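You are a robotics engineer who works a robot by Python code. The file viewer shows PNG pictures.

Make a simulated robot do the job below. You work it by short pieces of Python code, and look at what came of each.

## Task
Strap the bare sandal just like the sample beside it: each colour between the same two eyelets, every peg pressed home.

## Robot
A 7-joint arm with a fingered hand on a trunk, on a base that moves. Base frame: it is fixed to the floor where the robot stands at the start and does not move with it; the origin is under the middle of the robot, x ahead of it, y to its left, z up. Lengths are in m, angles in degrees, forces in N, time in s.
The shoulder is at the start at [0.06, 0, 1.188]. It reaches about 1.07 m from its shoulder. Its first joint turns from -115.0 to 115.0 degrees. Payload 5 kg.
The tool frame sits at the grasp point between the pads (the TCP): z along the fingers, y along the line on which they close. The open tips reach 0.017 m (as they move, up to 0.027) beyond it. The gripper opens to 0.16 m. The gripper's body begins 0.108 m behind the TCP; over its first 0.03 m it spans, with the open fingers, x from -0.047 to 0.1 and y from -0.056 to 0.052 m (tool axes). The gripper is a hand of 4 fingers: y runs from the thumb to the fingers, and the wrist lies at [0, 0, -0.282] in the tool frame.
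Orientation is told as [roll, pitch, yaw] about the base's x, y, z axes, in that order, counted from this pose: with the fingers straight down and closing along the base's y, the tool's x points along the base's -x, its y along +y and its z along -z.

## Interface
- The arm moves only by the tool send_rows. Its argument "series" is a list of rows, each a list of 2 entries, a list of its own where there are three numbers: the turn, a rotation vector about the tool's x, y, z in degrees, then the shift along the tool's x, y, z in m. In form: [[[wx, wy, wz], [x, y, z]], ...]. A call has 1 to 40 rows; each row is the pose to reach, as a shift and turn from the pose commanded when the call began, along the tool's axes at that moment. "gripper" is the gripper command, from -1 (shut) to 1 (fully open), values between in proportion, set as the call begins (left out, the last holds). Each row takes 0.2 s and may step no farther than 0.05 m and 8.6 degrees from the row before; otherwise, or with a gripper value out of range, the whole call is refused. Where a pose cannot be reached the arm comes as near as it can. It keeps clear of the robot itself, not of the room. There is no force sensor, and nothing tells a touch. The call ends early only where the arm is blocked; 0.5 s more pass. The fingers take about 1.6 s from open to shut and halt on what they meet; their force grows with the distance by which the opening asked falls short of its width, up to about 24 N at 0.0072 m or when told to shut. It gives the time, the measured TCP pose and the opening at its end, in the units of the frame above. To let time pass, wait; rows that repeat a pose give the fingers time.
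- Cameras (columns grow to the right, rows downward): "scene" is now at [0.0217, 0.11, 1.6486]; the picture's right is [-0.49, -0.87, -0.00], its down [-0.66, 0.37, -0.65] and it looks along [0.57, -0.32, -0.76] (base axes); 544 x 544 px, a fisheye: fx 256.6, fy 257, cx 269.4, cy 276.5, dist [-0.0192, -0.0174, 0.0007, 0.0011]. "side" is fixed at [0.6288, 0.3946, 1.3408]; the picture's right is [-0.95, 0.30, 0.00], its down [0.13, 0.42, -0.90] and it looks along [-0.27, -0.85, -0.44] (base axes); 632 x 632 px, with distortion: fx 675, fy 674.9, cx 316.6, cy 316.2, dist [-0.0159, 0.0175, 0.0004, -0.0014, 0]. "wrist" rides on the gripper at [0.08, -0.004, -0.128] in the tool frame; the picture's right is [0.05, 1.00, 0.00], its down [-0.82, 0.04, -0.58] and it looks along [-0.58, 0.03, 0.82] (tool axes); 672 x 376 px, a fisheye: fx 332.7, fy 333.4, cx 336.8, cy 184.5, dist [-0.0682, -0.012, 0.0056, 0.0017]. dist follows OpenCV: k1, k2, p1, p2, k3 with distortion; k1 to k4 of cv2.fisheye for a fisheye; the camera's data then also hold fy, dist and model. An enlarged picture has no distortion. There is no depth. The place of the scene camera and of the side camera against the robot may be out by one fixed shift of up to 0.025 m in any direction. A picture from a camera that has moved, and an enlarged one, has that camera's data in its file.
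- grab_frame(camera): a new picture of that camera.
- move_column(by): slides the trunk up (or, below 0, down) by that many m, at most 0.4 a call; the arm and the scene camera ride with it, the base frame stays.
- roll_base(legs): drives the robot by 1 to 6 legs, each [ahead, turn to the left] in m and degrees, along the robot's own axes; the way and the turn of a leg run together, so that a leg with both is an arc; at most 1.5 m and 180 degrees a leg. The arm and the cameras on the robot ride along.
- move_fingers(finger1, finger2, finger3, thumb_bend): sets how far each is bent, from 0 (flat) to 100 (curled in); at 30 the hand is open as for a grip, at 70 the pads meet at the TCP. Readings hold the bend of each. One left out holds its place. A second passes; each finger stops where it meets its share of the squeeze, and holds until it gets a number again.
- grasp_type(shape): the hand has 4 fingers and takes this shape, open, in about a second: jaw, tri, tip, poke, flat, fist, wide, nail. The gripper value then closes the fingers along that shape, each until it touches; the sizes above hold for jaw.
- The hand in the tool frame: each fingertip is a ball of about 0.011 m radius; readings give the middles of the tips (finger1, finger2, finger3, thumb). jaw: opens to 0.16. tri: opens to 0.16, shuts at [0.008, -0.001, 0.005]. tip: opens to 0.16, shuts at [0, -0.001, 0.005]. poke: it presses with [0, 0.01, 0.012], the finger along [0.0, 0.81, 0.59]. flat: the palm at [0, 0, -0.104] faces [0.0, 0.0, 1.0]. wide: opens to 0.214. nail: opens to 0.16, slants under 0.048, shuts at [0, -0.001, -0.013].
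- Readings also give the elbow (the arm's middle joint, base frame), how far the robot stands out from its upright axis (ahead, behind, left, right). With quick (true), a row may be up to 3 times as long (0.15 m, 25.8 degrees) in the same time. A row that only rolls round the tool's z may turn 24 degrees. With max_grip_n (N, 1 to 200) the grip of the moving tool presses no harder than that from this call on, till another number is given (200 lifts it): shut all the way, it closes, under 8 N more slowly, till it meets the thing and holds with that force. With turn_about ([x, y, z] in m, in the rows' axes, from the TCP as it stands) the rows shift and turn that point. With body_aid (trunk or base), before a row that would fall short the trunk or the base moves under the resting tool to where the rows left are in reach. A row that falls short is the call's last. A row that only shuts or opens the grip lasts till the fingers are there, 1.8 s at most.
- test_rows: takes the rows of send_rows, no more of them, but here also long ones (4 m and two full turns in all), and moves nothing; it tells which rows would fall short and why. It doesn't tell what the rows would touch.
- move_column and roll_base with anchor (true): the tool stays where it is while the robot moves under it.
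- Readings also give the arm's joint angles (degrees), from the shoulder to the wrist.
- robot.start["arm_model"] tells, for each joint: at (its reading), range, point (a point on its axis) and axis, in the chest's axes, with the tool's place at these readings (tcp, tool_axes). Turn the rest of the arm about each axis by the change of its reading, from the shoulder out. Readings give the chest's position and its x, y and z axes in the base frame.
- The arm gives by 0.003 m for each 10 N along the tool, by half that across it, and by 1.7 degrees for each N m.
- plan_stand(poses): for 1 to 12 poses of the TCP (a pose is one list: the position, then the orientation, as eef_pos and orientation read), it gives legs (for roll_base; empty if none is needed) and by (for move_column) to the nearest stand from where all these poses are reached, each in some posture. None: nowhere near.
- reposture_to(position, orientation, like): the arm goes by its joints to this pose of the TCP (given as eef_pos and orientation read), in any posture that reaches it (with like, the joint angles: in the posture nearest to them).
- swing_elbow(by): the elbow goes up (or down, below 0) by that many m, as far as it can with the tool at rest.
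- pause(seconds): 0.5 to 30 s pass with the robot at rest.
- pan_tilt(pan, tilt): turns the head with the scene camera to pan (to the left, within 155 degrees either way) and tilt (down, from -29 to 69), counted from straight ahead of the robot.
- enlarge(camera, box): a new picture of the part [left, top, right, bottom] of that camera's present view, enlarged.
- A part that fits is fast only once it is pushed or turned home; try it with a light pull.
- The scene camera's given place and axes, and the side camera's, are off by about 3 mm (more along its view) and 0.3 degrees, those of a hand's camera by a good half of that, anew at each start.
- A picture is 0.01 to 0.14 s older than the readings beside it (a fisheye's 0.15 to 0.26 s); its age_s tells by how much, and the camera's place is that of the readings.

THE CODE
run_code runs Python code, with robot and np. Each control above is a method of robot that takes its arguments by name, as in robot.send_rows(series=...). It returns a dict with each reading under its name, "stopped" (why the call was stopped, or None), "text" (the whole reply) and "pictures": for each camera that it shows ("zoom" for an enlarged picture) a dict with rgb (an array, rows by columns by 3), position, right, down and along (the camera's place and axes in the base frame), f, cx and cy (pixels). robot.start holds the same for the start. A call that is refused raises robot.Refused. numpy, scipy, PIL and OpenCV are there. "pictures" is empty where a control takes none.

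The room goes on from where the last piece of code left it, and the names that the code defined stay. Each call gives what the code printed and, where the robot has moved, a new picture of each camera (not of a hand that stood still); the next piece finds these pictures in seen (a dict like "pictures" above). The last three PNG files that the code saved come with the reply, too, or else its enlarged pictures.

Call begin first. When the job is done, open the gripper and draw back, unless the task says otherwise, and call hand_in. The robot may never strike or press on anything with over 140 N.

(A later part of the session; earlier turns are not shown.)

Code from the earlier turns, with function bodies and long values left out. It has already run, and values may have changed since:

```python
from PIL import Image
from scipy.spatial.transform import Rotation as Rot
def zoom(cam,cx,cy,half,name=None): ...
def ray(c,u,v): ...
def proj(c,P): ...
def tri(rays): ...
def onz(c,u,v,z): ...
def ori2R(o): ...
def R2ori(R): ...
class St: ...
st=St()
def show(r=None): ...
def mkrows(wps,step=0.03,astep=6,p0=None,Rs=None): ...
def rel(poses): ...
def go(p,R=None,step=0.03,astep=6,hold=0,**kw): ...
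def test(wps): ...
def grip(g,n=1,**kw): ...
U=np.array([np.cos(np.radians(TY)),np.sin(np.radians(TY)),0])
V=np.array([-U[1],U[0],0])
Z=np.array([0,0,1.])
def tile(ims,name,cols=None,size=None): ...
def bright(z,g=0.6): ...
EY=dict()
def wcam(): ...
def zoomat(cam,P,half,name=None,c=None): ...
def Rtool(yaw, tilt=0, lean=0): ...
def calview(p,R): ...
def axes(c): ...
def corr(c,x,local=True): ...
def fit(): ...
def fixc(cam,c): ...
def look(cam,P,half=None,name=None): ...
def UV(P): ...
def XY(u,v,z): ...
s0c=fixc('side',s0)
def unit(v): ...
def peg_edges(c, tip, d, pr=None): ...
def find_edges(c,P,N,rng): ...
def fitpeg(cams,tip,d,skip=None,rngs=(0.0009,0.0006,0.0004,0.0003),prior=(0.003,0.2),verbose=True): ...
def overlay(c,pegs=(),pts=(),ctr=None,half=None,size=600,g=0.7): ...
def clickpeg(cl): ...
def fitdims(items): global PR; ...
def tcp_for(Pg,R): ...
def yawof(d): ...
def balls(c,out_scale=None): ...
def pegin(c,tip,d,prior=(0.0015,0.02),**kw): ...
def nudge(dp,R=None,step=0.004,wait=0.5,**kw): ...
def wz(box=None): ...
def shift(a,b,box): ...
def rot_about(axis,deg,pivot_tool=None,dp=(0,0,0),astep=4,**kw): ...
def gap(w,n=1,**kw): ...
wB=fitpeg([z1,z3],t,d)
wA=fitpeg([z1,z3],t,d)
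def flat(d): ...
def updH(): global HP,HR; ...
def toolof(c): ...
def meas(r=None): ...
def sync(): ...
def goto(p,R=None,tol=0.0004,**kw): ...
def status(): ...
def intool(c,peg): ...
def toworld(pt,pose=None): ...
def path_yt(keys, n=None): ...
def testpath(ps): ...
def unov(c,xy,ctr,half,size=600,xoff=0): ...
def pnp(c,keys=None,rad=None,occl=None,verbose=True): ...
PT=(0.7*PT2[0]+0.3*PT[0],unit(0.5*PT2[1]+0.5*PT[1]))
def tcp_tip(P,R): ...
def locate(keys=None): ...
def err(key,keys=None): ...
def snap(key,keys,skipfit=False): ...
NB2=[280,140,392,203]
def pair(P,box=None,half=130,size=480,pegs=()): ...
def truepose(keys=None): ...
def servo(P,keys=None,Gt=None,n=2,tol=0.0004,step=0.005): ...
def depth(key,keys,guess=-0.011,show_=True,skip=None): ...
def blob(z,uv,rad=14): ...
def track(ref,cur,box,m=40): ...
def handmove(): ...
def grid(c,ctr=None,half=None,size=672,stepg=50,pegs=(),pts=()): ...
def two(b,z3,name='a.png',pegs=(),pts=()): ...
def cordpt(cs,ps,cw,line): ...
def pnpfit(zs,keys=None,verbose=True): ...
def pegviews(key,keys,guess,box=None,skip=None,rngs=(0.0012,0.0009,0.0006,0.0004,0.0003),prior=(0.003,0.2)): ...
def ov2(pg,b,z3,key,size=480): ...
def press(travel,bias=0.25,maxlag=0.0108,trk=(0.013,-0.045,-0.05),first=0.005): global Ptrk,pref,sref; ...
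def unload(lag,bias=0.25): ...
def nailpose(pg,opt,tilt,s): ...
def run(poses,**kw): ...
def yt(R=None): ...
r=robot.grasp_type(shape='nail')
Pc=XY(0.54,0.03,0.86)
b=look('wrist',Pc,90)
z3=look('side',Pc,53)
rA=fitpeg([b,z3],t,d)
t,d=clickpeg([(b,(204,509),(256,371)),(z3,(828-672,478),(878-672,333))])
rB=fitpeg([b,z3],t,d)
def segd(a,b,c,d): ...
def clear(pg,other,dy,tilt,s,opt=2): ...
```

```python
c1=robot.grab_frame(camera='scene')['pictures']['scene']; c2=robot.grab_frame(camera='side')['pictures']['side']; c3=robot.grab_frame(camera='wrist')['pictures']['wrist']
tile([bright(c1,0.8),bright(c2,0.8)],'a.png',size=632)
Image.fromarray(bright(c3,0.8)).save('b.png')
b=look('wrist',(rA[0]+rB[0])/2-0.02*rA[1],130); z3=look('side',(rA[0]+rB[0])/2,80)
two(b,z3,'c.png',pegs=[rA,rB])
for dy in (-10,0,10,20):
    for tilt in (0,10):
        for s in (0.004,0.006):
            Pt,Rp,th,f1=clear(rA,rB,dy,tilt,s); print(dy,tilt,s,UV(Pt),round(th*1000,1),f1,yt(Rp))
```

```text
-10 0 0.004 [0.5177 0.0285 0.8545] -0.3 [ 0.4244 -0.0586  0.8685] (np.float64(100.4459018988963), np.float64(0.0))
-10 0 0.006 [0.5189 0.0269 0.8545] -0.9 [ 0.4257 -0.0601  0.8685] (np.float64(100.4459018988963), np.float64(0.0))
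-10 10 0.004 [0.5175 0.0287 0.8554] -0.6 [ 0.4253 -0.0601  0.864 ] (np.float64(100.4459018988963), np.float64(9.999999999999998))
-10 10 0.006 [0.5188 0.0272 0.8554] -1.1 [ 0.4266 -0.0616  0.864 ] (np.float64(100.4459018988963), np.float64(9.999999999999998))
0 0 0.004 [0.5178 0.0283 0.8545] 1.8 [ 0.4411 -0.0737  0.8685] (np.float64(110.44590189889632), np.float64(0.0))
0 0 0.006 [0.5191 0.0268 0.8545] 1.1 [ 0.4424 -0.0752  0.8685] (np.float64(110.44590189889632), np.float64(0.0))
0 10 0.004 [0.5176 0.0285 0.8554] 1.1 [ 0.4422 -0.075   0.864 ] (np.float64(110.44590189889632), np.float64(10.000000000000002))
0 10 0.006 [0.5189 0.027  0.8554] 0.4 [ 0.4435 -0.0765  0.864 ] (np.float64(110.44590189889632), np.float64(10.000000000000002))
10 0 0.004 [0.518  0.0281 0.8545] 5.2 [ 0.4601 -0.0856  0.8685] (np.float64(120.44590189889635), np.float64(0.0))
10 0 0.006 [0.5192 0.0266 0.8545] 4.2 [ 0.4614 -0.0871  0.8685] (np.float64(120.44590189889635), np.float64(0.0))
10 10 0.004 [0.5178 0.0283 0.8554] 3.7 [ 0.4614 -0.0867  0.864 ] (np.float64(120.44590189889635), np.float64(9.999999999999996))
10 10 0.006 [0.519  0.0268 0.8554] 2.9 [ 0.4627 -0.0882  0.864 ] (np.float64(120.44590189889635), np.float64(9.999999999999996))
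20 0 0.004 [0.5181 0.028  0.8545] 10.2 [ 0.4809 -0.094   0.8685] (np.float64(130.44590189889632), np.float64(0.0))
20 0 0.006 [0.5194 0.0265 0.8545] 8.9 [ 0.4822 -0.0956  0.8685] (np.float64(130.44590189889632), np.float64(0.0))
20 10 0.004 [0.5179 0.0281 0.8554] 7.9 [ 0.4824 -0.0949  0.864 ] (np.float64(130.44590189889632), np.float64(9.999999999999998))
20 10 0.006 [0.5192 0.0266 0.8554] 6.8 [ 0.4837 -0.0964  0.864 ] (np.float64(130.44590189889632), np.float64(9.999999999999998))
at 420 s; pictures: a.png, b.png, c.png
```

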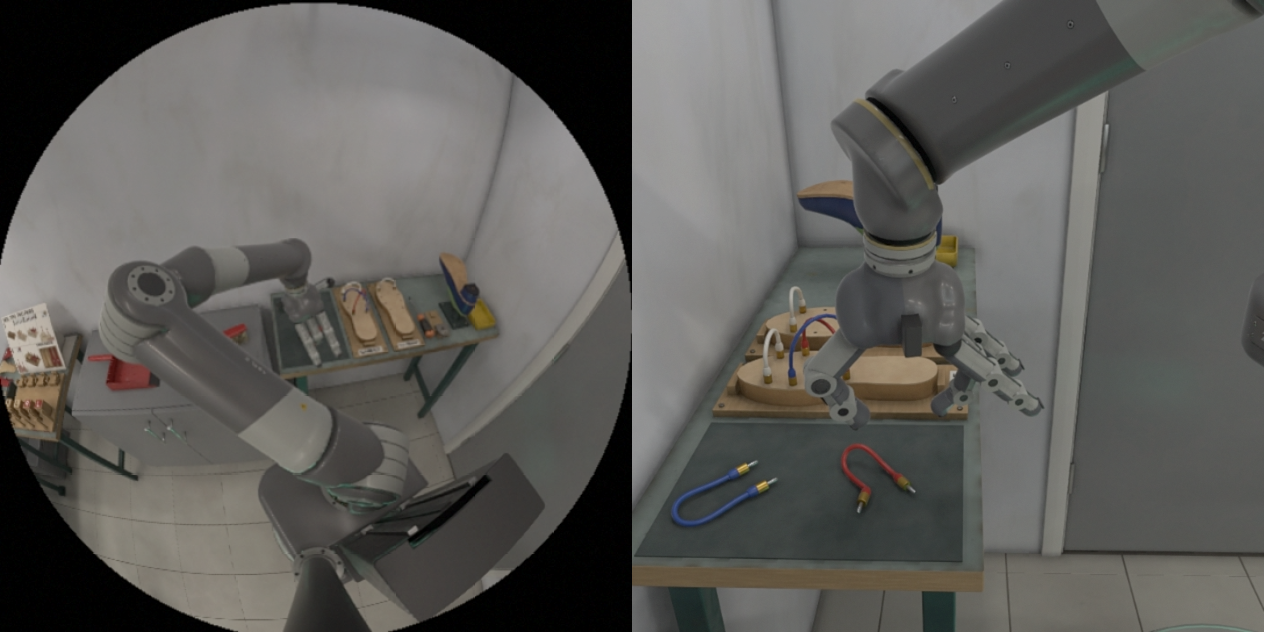

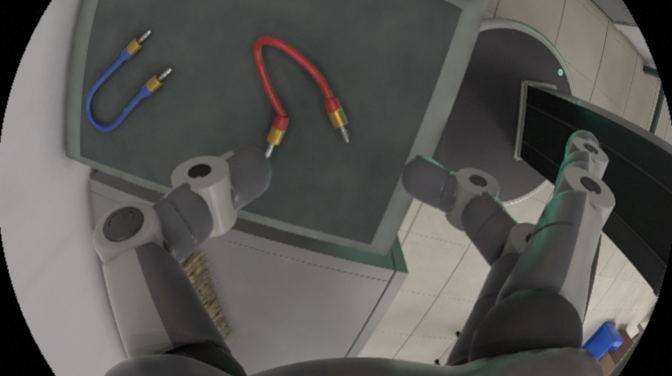

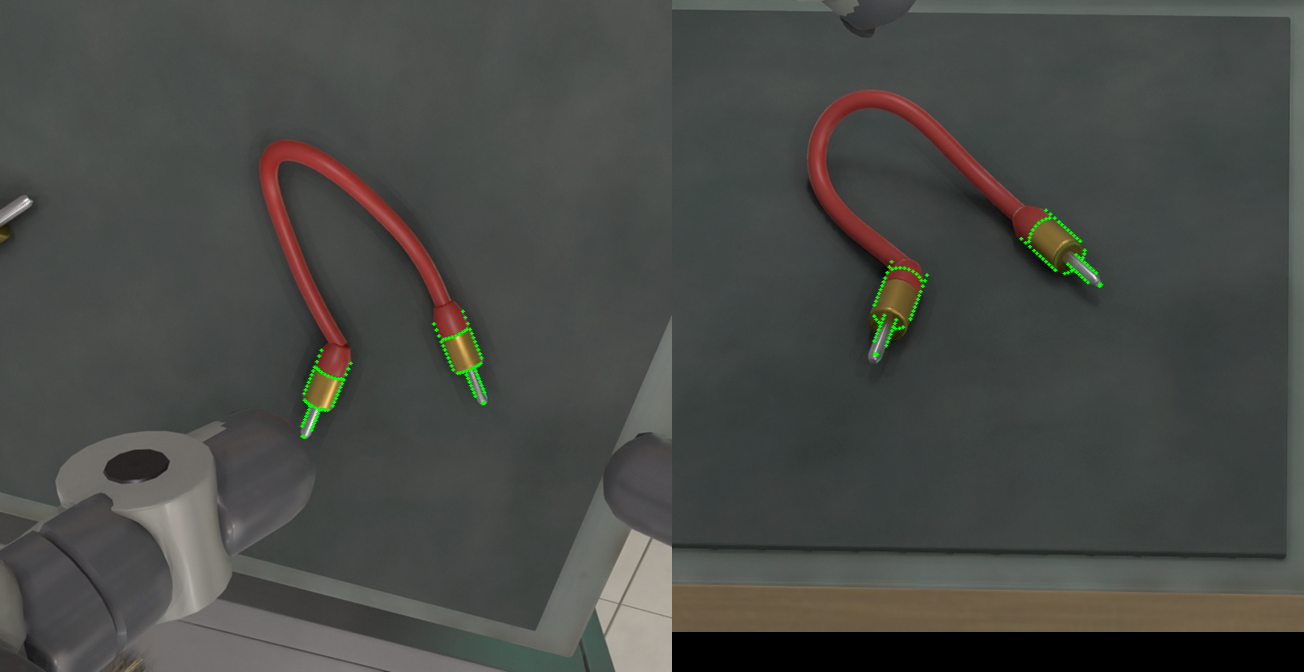

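```python
Pt,Rp,th,f1=clear(rA,rB,1,8,0.007); print(UV(Pt),th,f1,yt(Rp))
ps=mkrows([(Pt+0.06*Z,Rp),(Pt+0.025*Z,Rp)],0.02,5)
testpath(ps)
r=run(ps,gripper=0.02/0.08-1,max_grip_n=5); r=goto(Pt+0.022*Z,Rp); status(); show()
b=wz(NB2); z3=look('side',rA[0]-0.019*rA[1],53)
p,R=meas()
Pn=p+R@np.array([0,-0.0013,-0.0015]); print('nail mid',UV(Pn),'target',UV(rA[0]-0.020*rA[1]))
b2=look('wrist',rA[0]-0.019*rA[1],90)
two(b2,z3,'a.png',pegs=[rA,rB],pts=[Pn])
```

```text
[0.5196 0.0261 0.8552] 0.00048136945807024725 [ 0.4458 -0.0784  0.8649] (np.float64(111.44590189889632), np.float64(7.999999999999998))
every row is in reach
fingertips at the last pose, as now bent (base frame): [[0.392, -0.22, 0.89], [0.459, -0.16, 0.882], [0.371, -0.165, 0.898], [0.537, -0.13, 0.884]]
UV [0.5205 0.0258 0.8772] lag mm [-1.   0.3 -0. ] ori [ -0.   -7.8 111.5] gap 0.02 bend [2.0, 71.0, 2.0, 56.0] tips [-0.0001, 0.0198, -0.012] [0.0003, -0.0226, -0.0143]
t 424.1 pos [0.4978, -0.1457, 0.876] ori [0.1, -7.8, 111.6] gap 0.02 q [-20.4, 49.3, -52.4, 114.6, 39.6, 63.3, 75.1] stopped None
nail mid [0.5217 0.0265 0.8787] target [0.5207 0.0268 0.8611]
at 424 s; pictures: scene, wrist, side, a.png
```

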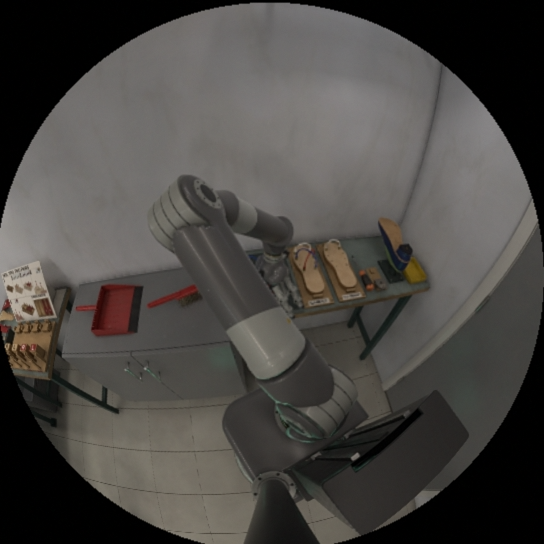

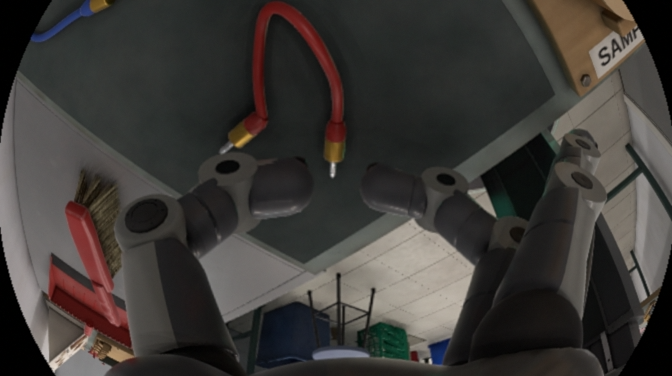

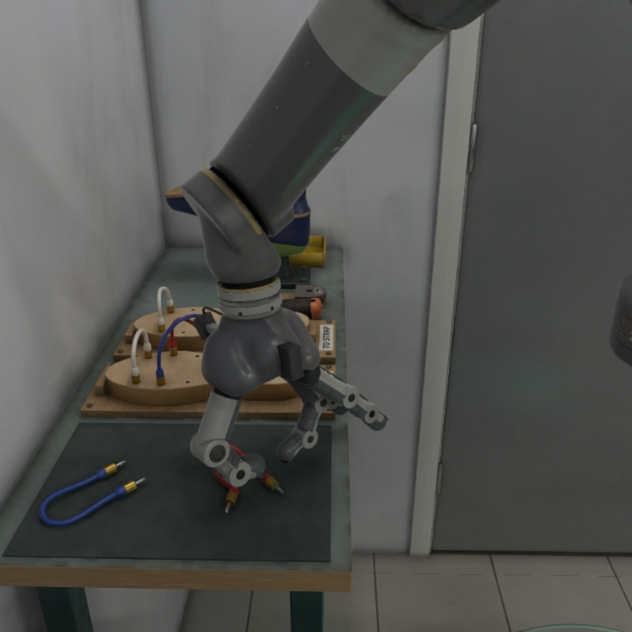

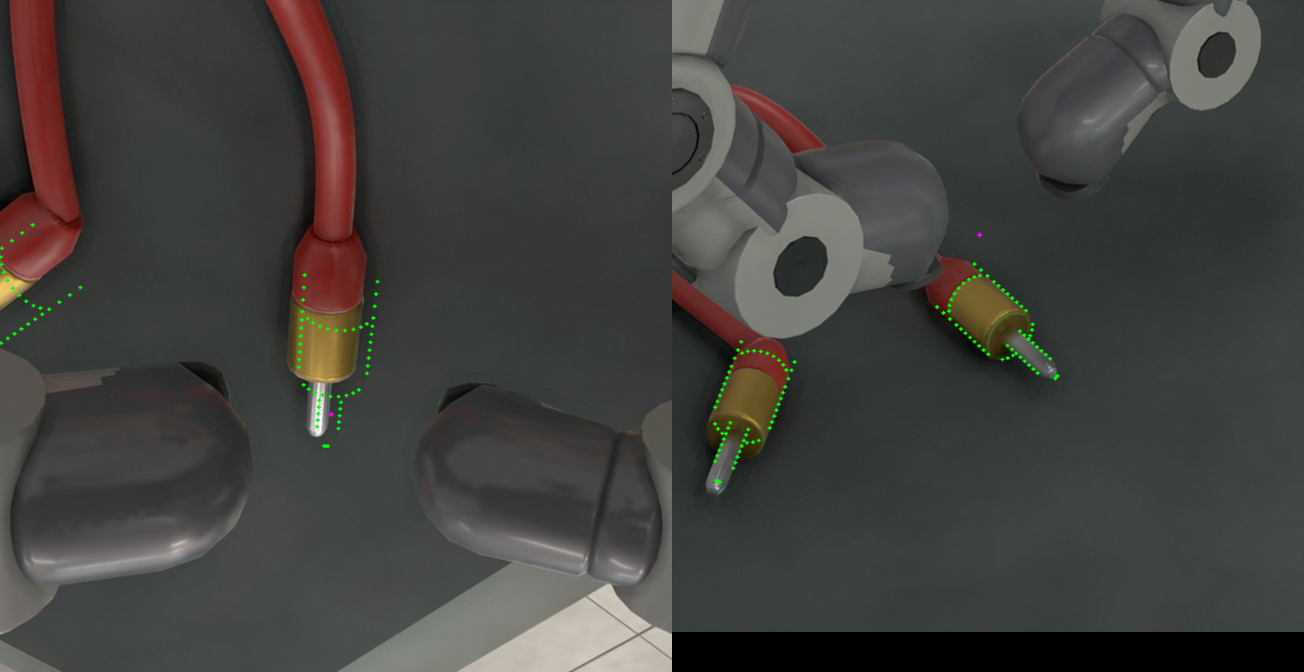

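```python
t=onz(b2,317,436,0.860); k=onz(b2,333,238,0.860); print(UV(t),np.linalg.norm(t-k))
pg=fitpeg([b2],t,unit(t-k),prior=(0.0008,0.1))
print('in tool',intool(b2,pg))
p,R=toolof(b2)
Pn=p+R@np.array([0,-0.0013,-0.0015]); tg=pg[0]-0.020*pg[1]; e=tg-Pn; e[2]=0; print('e',UV(e)*1000)
r=nudge(e-0.013*Z,step=0.005); status()
b2=look('wrist',rA[0]-0.019*rA[1],90); z3=look('side',rA[0]-0.019*rA[1],53)
p,R=toolof(b2); Pn=p+R@np.array([0,-0.0013,-0.0015])
two(b2,z3,'a.png',pegs=[pg],pts=[Pn])
```

```text
[0.5091 0.0431 0.86  ] 0.03553596303978757
fit n [53] med res px 0.29 tipUV [0.5104 0.0418 0.8612] dUV [-0.6383  0.7693  0.0261]
in tool (array([-0.0164, -0.0027,  0.0185]), array([-0.9939, -0.015 ,  0.1091]))
e [ 1.5291 -0.0952  0.    ]
UV [0.522  0.0259 0.8654] lag mm [-0.9  0.1 -1.2] ori [  0.   -7.9 111.5] gap 0.02 bend [2.0, 71.0, 2.0, 56.0] tips [-0.0001, 0.0198, -0.012] [0.0003, -0.0226, -0.0143]
at 426 s; pictures: scene, wrist, side, a.png
```

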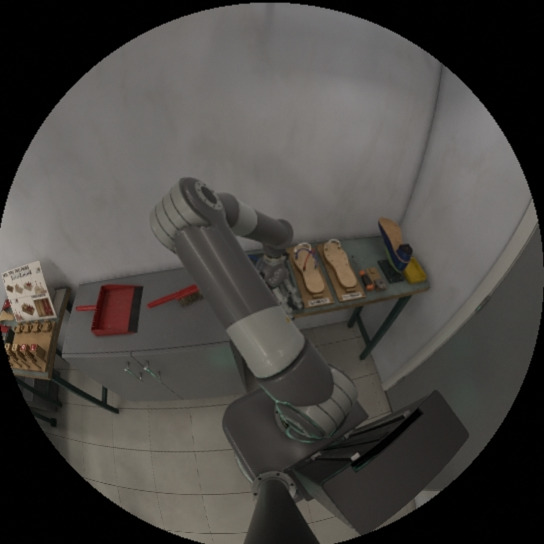

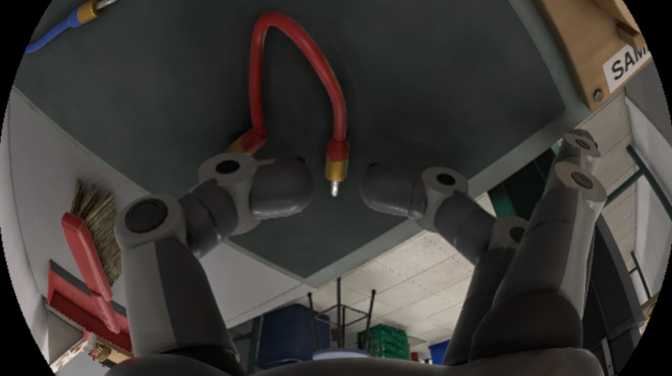

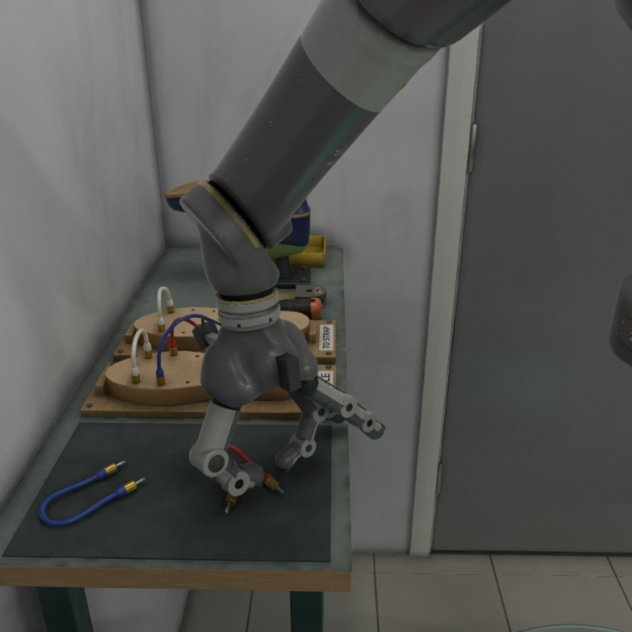

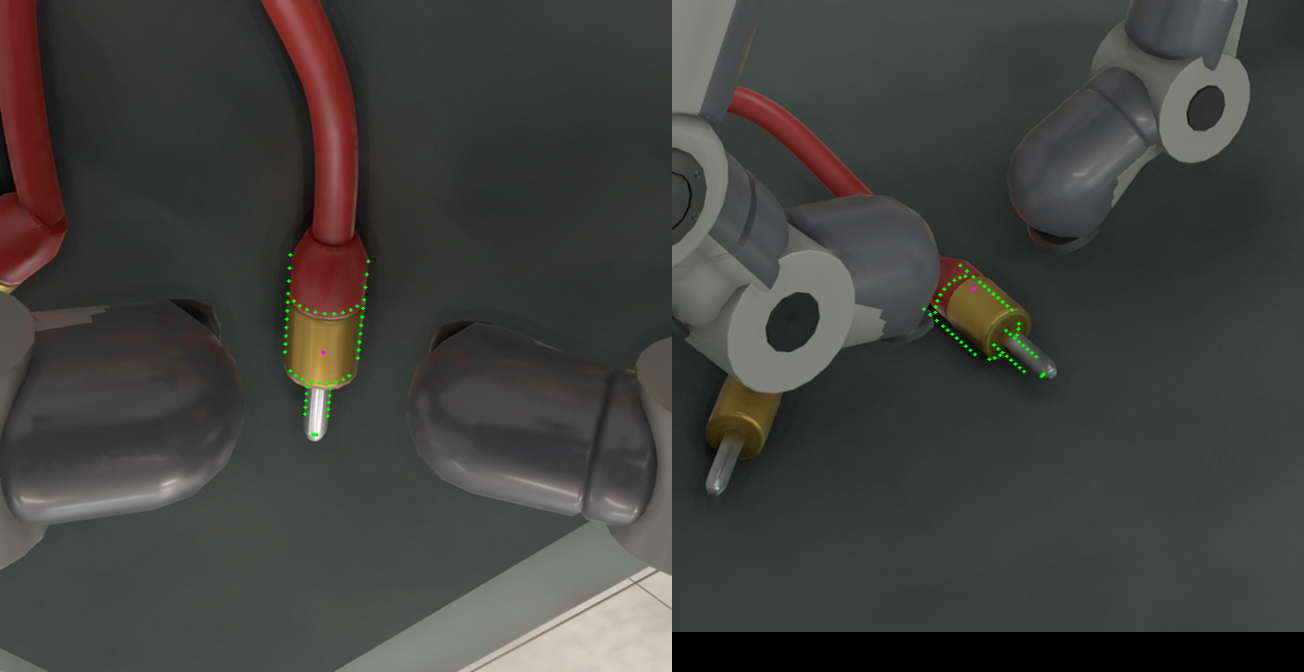

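```python
for dz in (0.005,0.003,0.002,0.002):
    r=nudge(-dz*Z,step=0.003); status()
b2=look('wrist',rA[0]-0.019*rA[1],90); z3=look('side',rA[0]-0.019*rA[1],53)
two(b2,z3,'a.png')
```

```text
UV [0.5216 0.0256 0.8589] lag mm [-0.4  0.4  0.3] ori [  0.   -7.9 111.6] gap 0.02 bend [2.0, 71.0, 2.0, 56.0] tips [-0.0001, 0.0198, -0.012] [0.0003, -0.0226, -0.0143]
UV [0.5217 0.0255 0.8564] lag mm [-0.6  0.5 -0.2] ori [ -0.1  -7.8 111.7] gap 0.02 bend [2.0, 71.0, 2.0, 56.0] tips [-0.0001, 0.0198, -0.012] [0.0003, -0.0226, -0.0143]
UV [0.522  0.0257 0.8554] lag mm [-0.9  0.3 -1.2] ori [ -0.3  -7.8 111.7] gap 0.0202 bend [2.0, 71.0, 2.0, 55.0] tips [-0.0001, 0.0198, -0.012] [0.0003, -0.0226, -0.0143]
UV [0.5221 0.0257 0.8557] lag mm [-1.   0.4 -3.5] ori [ -0.6  -7.7 111.8] gap 0.0197 bend [2.0, 71.0, 2.0, 55.0] tips [-0.0001, 0.0198, -0.012] [0.0003, -0.0226, -0.0143]
at 430 s; pictures: scene, wrist, side, a.png
```

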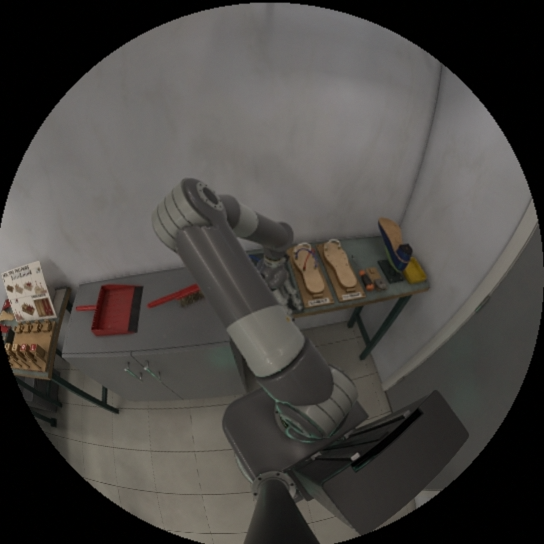

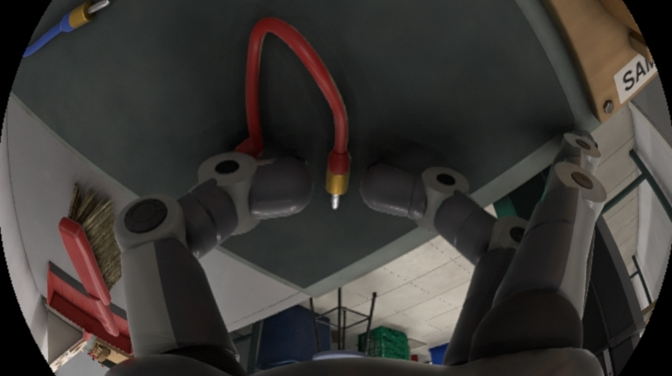

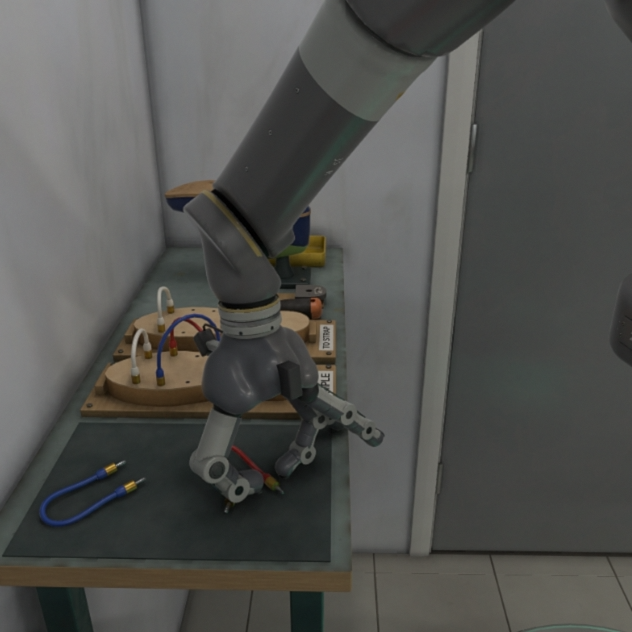

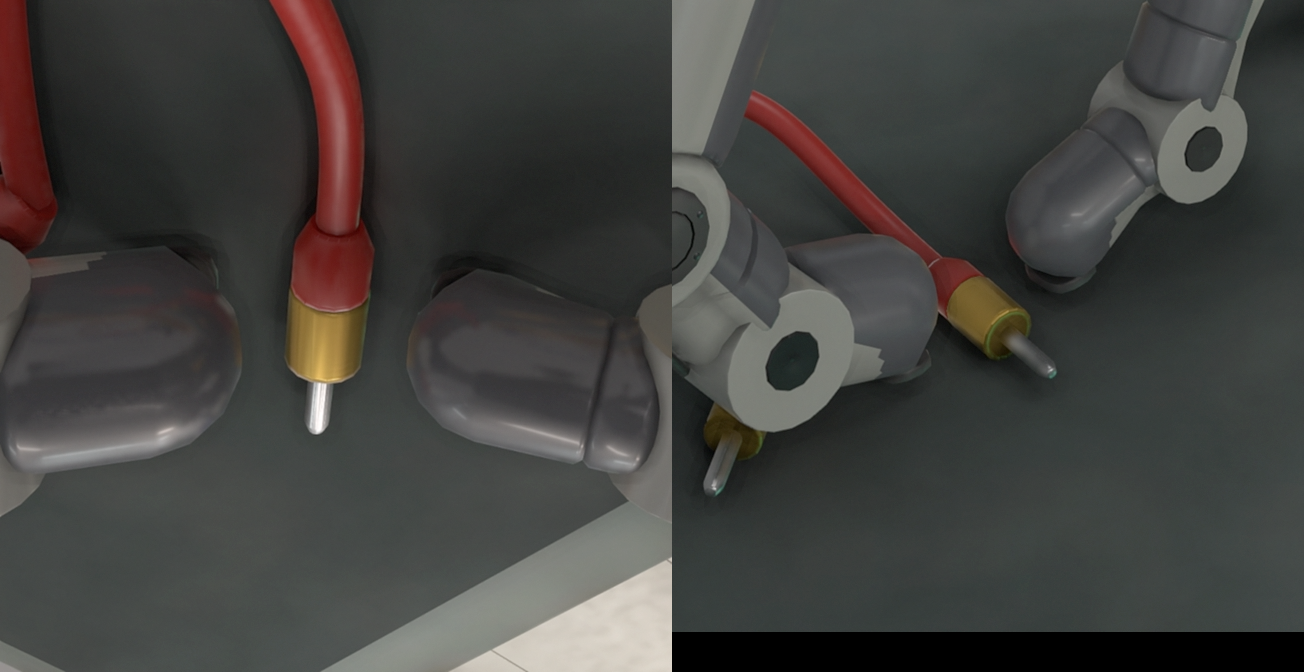

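```python
r=nudge(0.0007*Z,step=0.003)
r=grip(-1,1,max_grip_n=5); st.last=robot.pause(seconds=0.5); status()
b1=wz(NB2)
r=nudge(0.016*Z,step=0.004); status()
b2=wz(NB2); z3=look('side',st.p,53)
tile([overlay(b1,size=480),overlay(b2,size=480),overlay(z3,size=480)],'a.png',size=480)
```

```text
UV [0.5202 0.0244 0.8549] lag mm [ 1.   1.6 -2. ] ori [  0.3  -7.7 111.4] gap 0.0018 bend [8.0, 74.0, 22.0, 86.0] tips [0.0003, 0.0095, -0.0118] [0.0002, -0.0159, -0.0141]
UV [0.5217 0.0255 0.8698] lag mm [-0.6  0.5 -0.9] ori [ -0.1  -7.8 111.6] gap 0.0015 bend [12.0, 74.0, 15.0, 60.0] tips [0.0003, 0.0095, -0.0118] [0.0002, -0.0159, -0.0141]
at 434 s; pictures: scene, wrist, side, a.png
```

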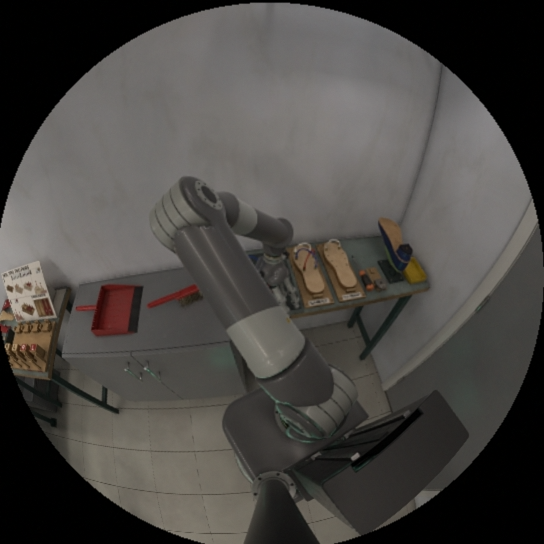

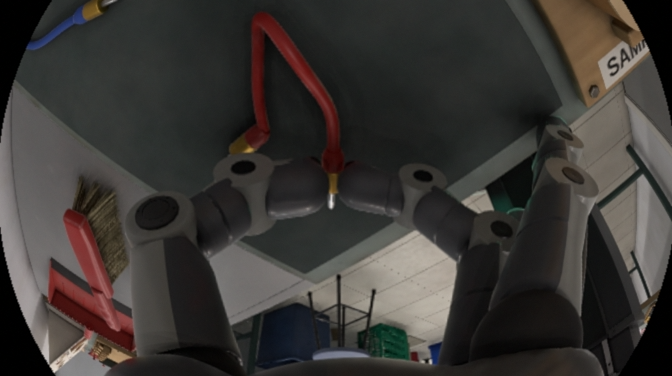

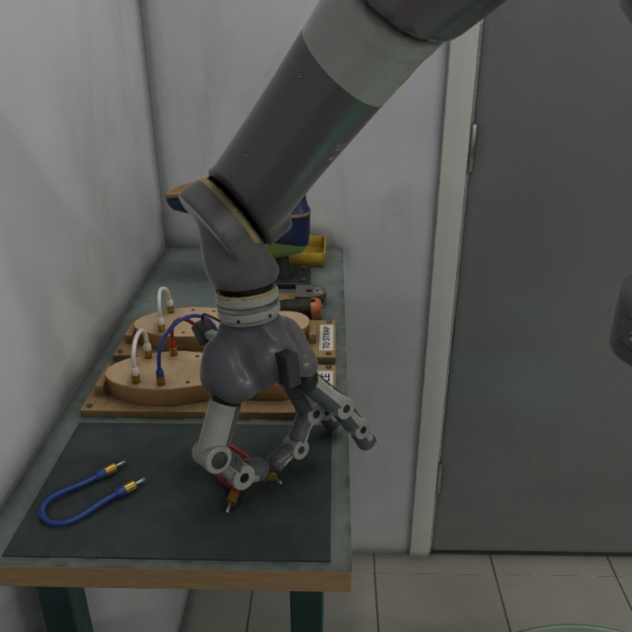

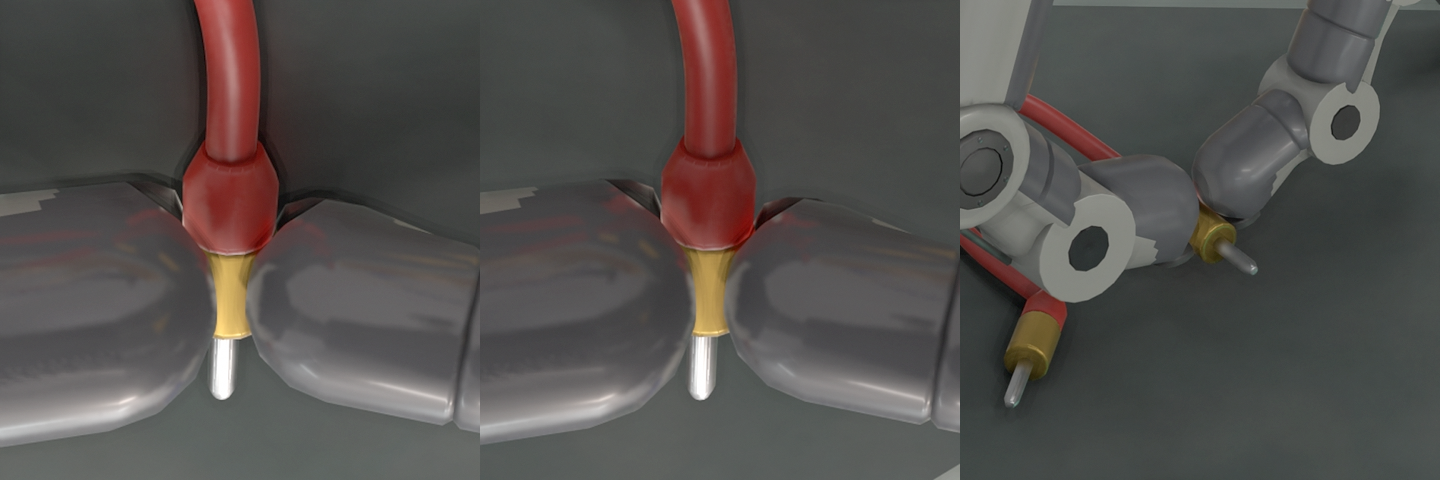

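```python
r=nudge(0.06*Z,step=0.008); status()
b=wz(NB2); p,R=toolof(b); z3=look('side',p,53)
g=toworld(PT,(p,R))
pg=fitpeg([b,z3],*g,rngs=(0.002,0.0012,0.0009,0.0006,0.0004,0.0003)); print(intool(b,pg))
two(b,z3,'a.png',pegs=[pg])
```

```text
UV [0.5208 0.0261 0.9292] lag mm [ 0.3 -0.1 -0.3] ori [ -0.1  -7.9 111.7] gap 0.0015 bend [14.0, 74.0, 14.0, 60.0] tips [0.0003, 0.0095, -0.0118] [0.0002, -0.0159, -0.0141]
fit n [26, 16] med res px 0.54 tipUV [0.5094 0.0427 0.9298] dUV [-0.6793  0.7277 -0.0952]
(array([-0.0199, -0.0021,  0.0022]), array([-0.9721,  0.0418,  0.2307]))
at 437 s; pictures: scene, wrist, side, a.png
```

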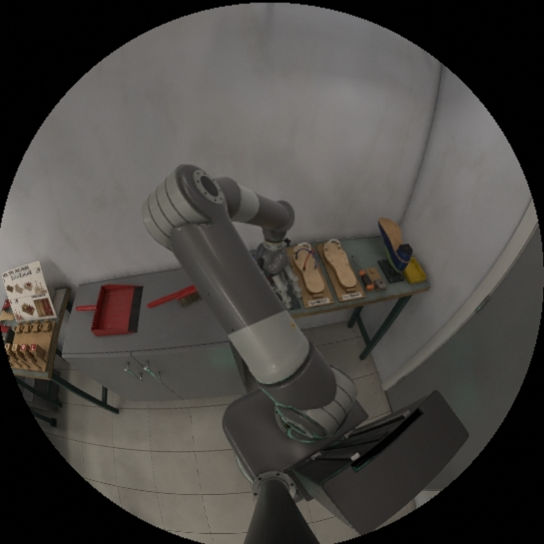

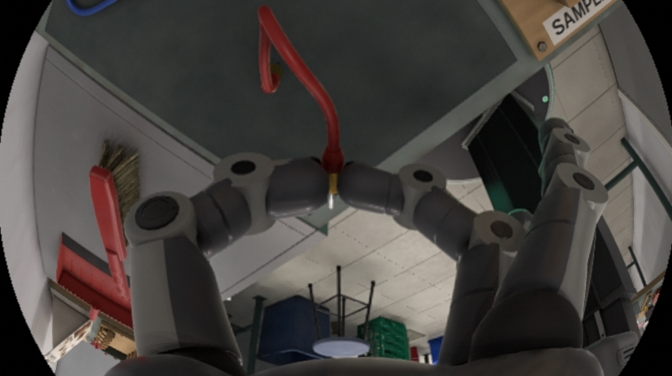

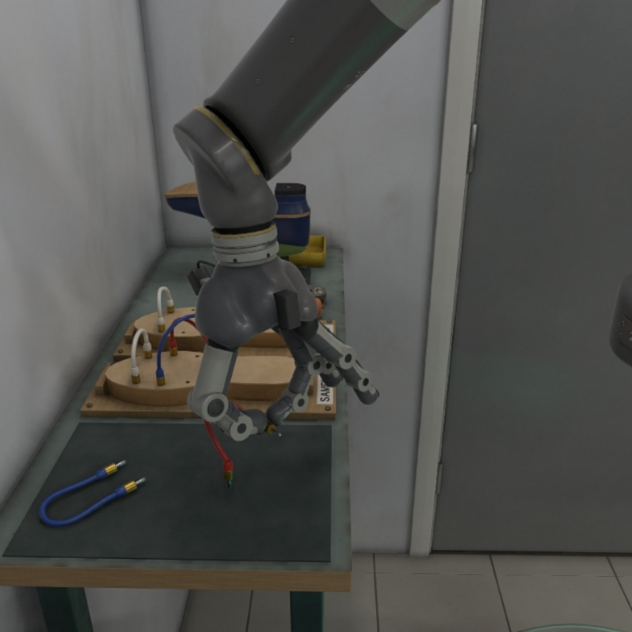

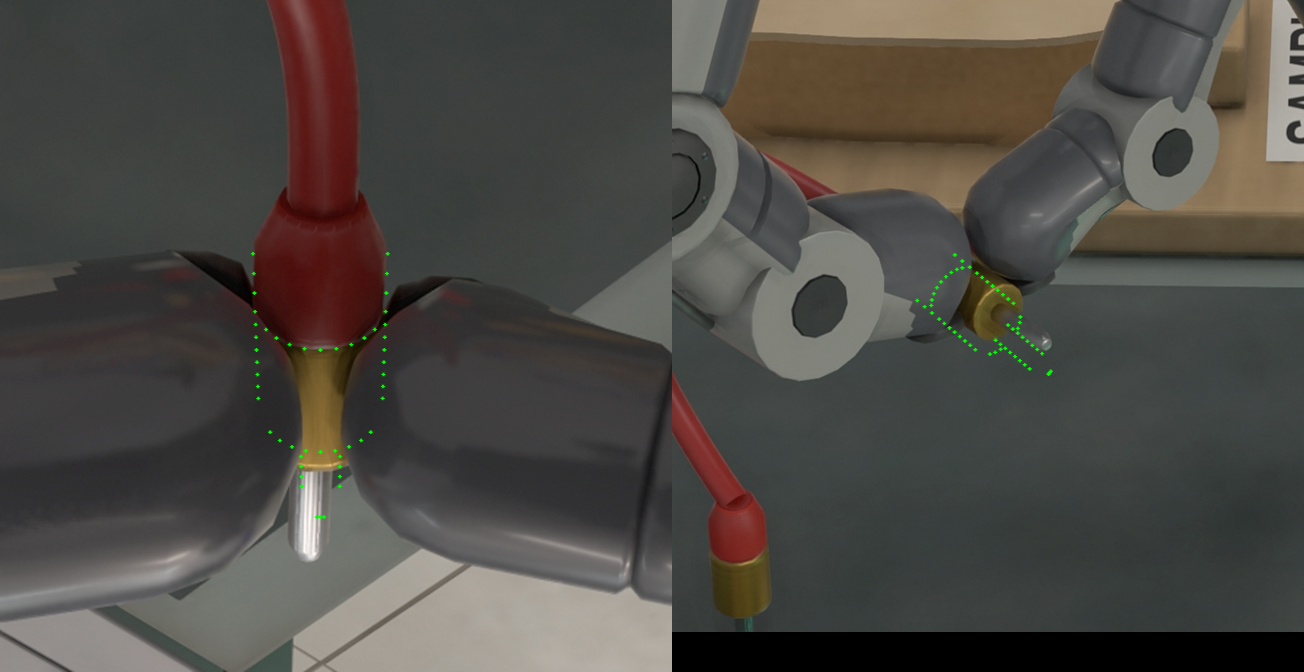

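```python
t,e=tri([ray(b,309,561),ray(z3,1049-672,346)]); print(UV(t),e, R.T@(t-p))
c0=p+R@np.array([0,-0.0025,-0.002])
pg=fitpeg([b,z3],t,unit(t-c0),rngs=(0.0009,0.0006,0.0004,0.0003)); print(intool(b,pg))
two(b,z3,'a.png',pegs=[pg])
```

```text
[0.5091 0.0437 0.9353] [np.float64(0.0003564949563117152), np.float64(0.0003564949563117762)] [-0.0216 -0.0026 -0.0031]
fit n [25, 24] med res px 0.64 tipUV [0.5093 0.0436 0.9356] dUV [-0.6514  0.7449  0.1439]
(array([-0.0214, -0.0026, -0.0035]), array([-0.9999,  0.0089, -0.0068]))
at 437 s; pictures: a.png
```

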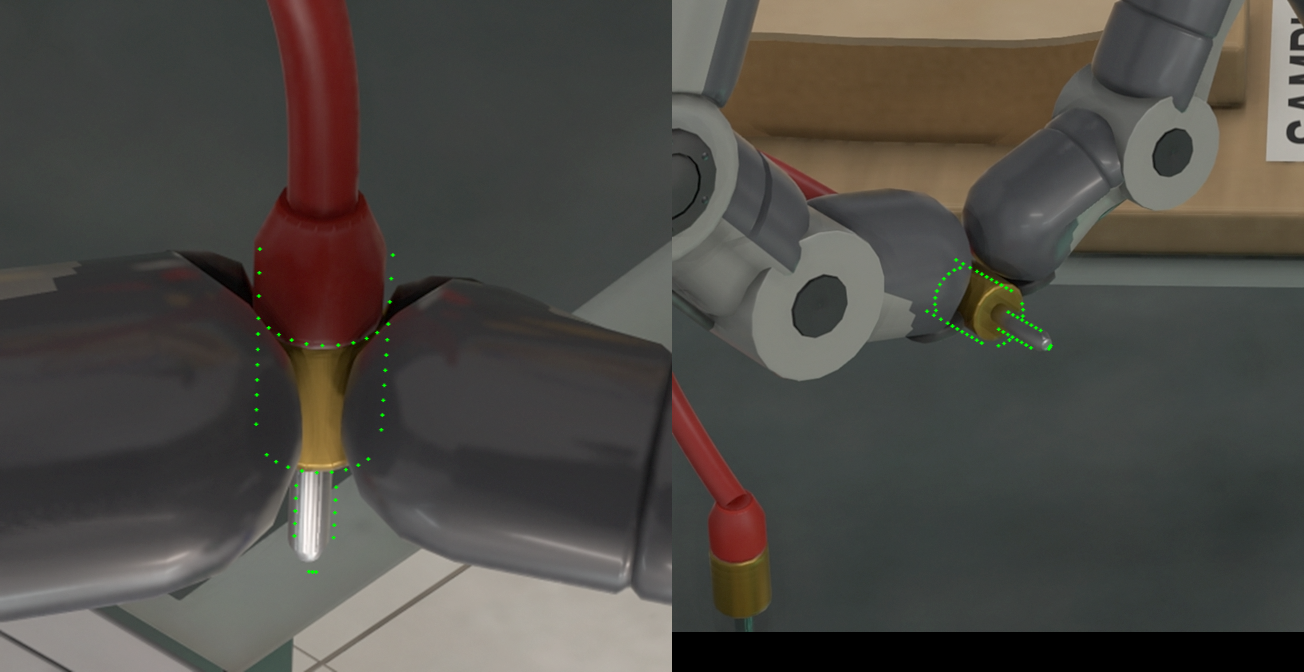

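```python
PT=intool(b,pg)
y0,t0=yt()
keys=[(st.p,y0,t0),(XY(0.53,0.02,1.05),y0,0),(XY(0.58,-0.10,1.07),160,-35),(XY(0.63,-0.22,1.05),200,-75)]
ps=path_yt(keys); print(len(ps)); ok=testpath(ps)
for p_,R_ in ps[::4]: print(UV(p_),UV(p_+R_@np.array([0,0,-0.282])))
```

```text
31
every row is in reach
fingertips at the last pose, as now bent (base frame): [[0.564, -0.516, 1.08], [0.515, -0.426, 1.052], [0.549, -0.521, 1.022], [0.504, -0.403, 1.053]]
[0.5243 0.0252 0.9469] [ 0.5461 -0.0004  1.2269]
[0.5281 0.0217 1.0156] [0.5354 0.0132 1.2974]
[ 0.5383 -0.      1.0533] [0.5169 0.019  1.3339]
[ 0.555 -0.04   1.06 ] [ 0.4783 -0.0038  1.3289]
[ 0.5717 -0.08    1.0667] [ 0.436  -0.0583  1.3129]
[ 0.5883 -0.12    1.0667] [ 0.4018 -0.1385  1.2773]
[ 0.605 -0.16   1.06 ] [ 0.3866 -0.2352  1.2217]
[ 0.6217 -0.2     1.0533] [ 0.4002 -0.3402  1.1574]
at 437 s; pictures: scene, wrist, side
```

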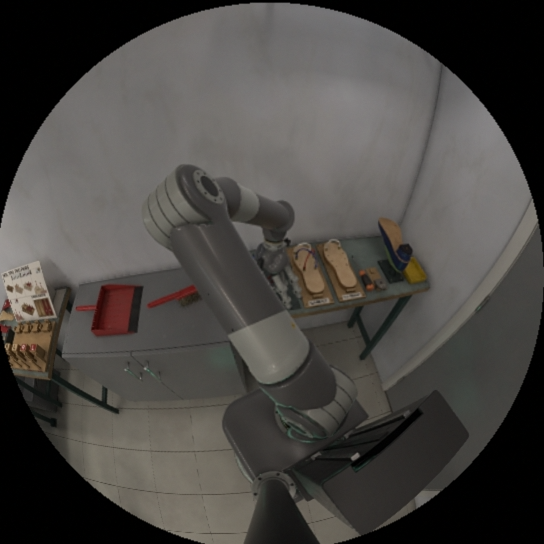

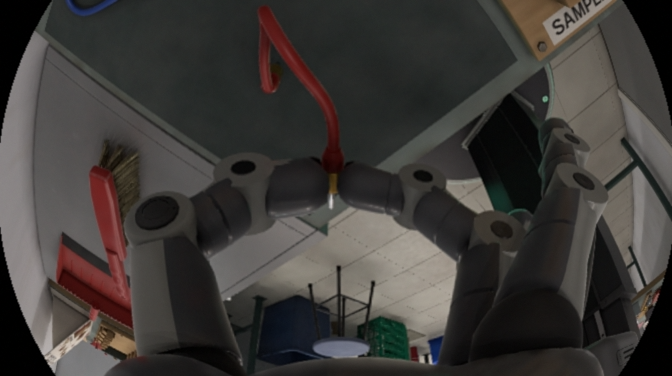

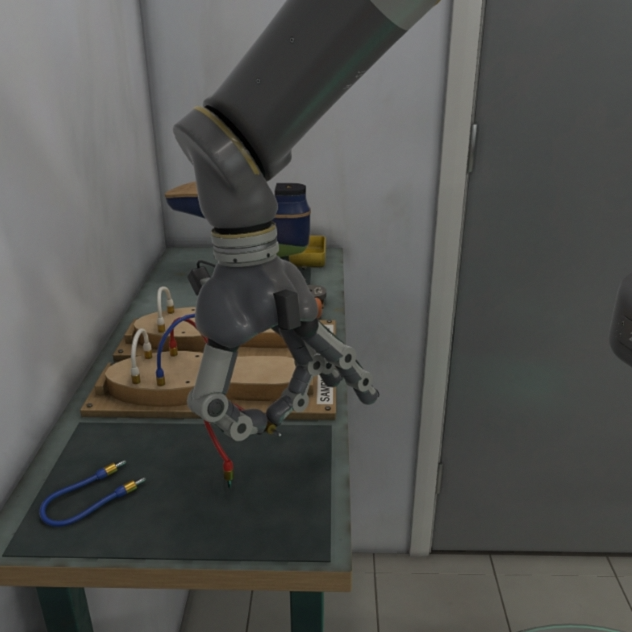

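```python
keys=[(st.p,y0,t0),(XY(0.53,0.02,1.08),y0,0),(XY(0.58,-0.10,1.10),160,-35),(XY(0.63,-0.23,1.07),200,-75)]
ps=path_yt(keys)
if testpath(ps):
    r=run(ps); st.last=robot.pause(seconds=1.0); status(); print(st.last['elbow'],st.last['joint angles'])
    b=wz(NB2); p,R=toolof(b); z3=look('side',p,53)
    pg=fitpeg([b,z3],*toworld(PT,(p,R)),rngs=(0.0012,0.0009,0.0006,0.0004,0.0003)); print(intool(b,pg))
    two(b,z3,'a.png',pegs=[pg])
```

```text
every row is in reach
fingertips at the last pose, as now bent (base frame): [[0.56, -0.525, 1.1], [0.512, -0.436, 1.072], [0.546, -0.53, 1.042], [0.5, -0.412, 1.073]]
UV [ 0.6292 -0.231   1.0704] lag mm [-1.4  1.  -1.2] ori [   1.    75.1 -159. ] gap 0.0008 bend [15.0, 74.0, 15.0, 60.0] tips [0.0003, 0.0095, -0.0118] [0.0002, -0.0159, -0.0141]
[0.2487, -0.2363, 1.4215] [48.1, 45.7, -26.5, 101.5, 58.0, 111.5, -89.7]
fit n [35, 35] med res px 0.46 tipUV [ 0.6206 -0.2343  1.05  ] dUV [-0.2488 -0.2155 -0.9443]
(array([-0.0219, -0.0029, -0.0032]), array([-0.9971,  0.0067, -0.0752]))
at 445 s; pictures: scene, wrist, side, a.png
```

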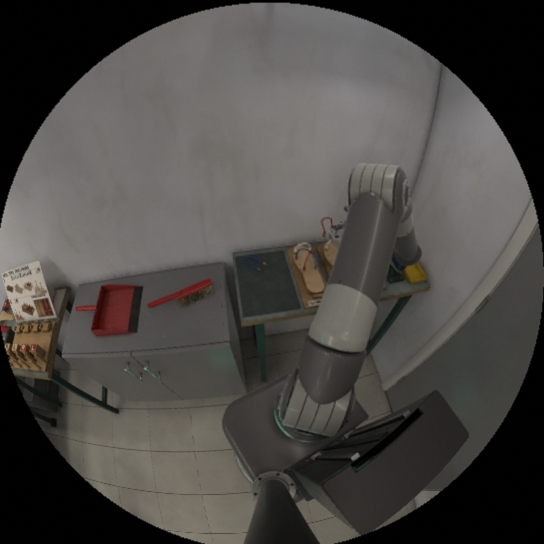

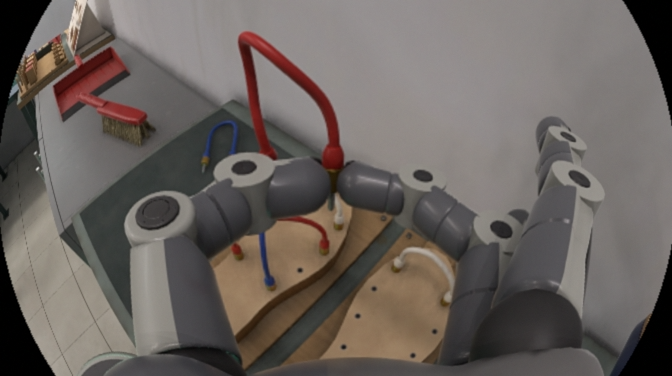

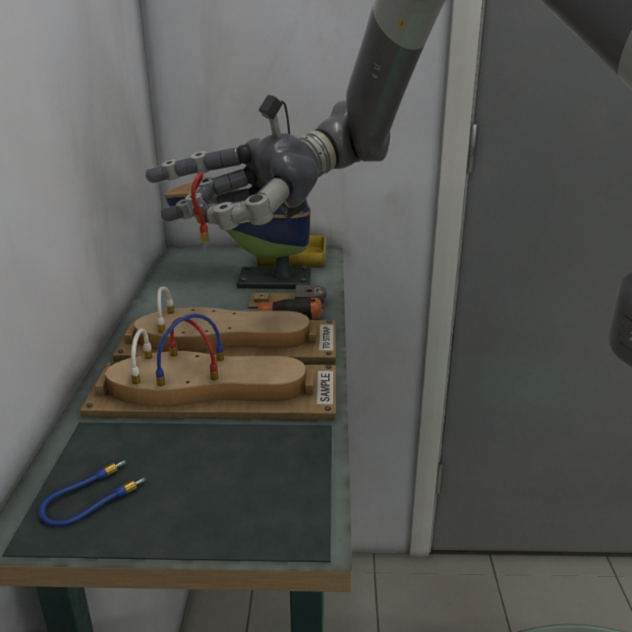

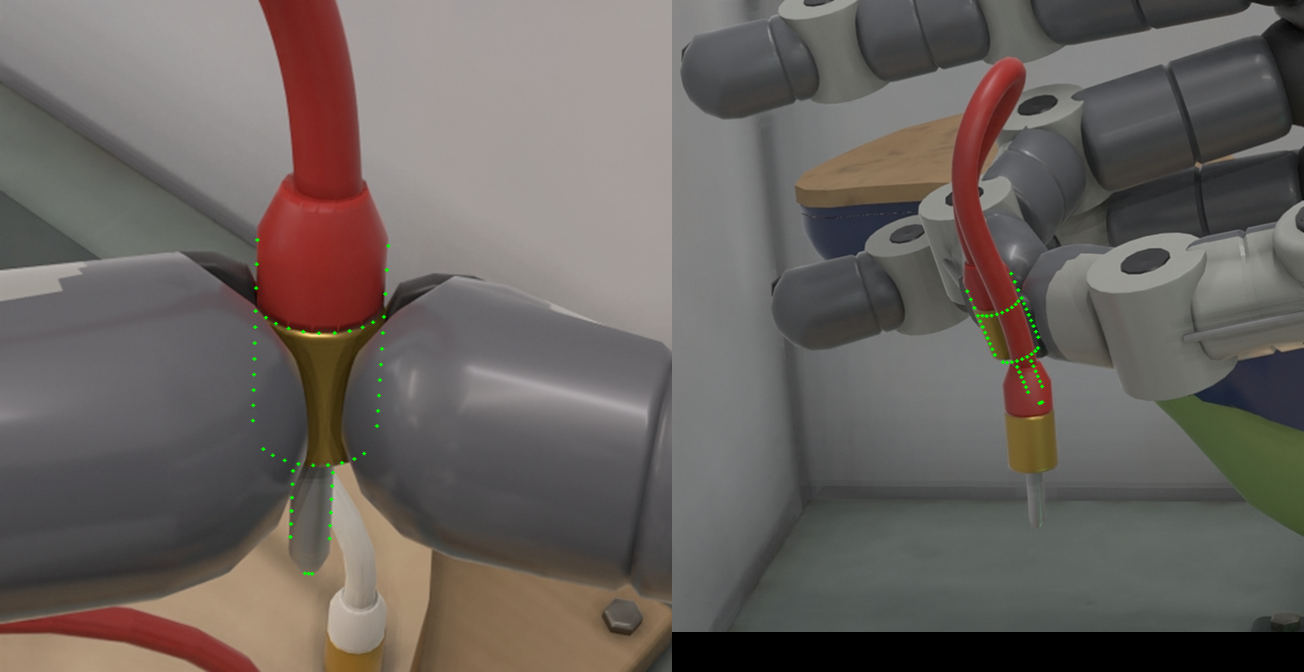

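```python
PT=intool(b,pg)
Ri=Rtool(180,-75)
P1=tcp_tip(EY['R2']+0.095*Z,Ri)
keys=[(st.p,200,-75),(XY(0.65,-0.27,1.06),180,-75),(P1,180,-75)]
ps=path_yt(keys)
if testpath(ps):
    r=run(ps); st.last=robot.pause(seconds=1.0); status(); print(st.last['elbow'],st.last['joint angles'])
    b=wz(NB2); p,R=toolof(b); z3=look('side',p,53)
    pg=fitpeg([b,z3],*toworld(PT,(p,R)),rngs=(0.0012,0.0009,0.0006,0.0004,0.0003)); print(intool(b,pg))
    two(b,z3,'a.png',pegs=[pg])
```

```text
every row is in reach
fingertips at the last pose, as now bent (base frame): [[0.536, -0.64, 1.035], [0.521, -0.541, 1.008], [0.521, -0.64, 0.977], [0.518, -0.515, 1.009]]
UV [ 0.6774 -0.3298  1.0066] lag mm [-2.7  1.2 -1.6] ori [   1.1   74.9 -178.9] gap 0.0008 bend [15.0, 74.0, 15.0, 60.0] tips [0.0003, 0.0095, -0.0118] [0.0002, -0.0159, -0.0141]
[0.2798, -0.2632, 1.363] [46.7, 55.9, -30.3, 97.0, 83.5, 101.4, -83.2]
fit n [35, 35] med res px 0.42 tipUV [ 0.668  -0.3301  0.9866] dUV [-0.3117 -0.1217 -0.9423]
(array([-0.0217, -0.0029, -0.0035]), array([-0.997 ,  0.0086, -0.0774]))
at 448 s; pictures: scene, wrist, side, a.png
```

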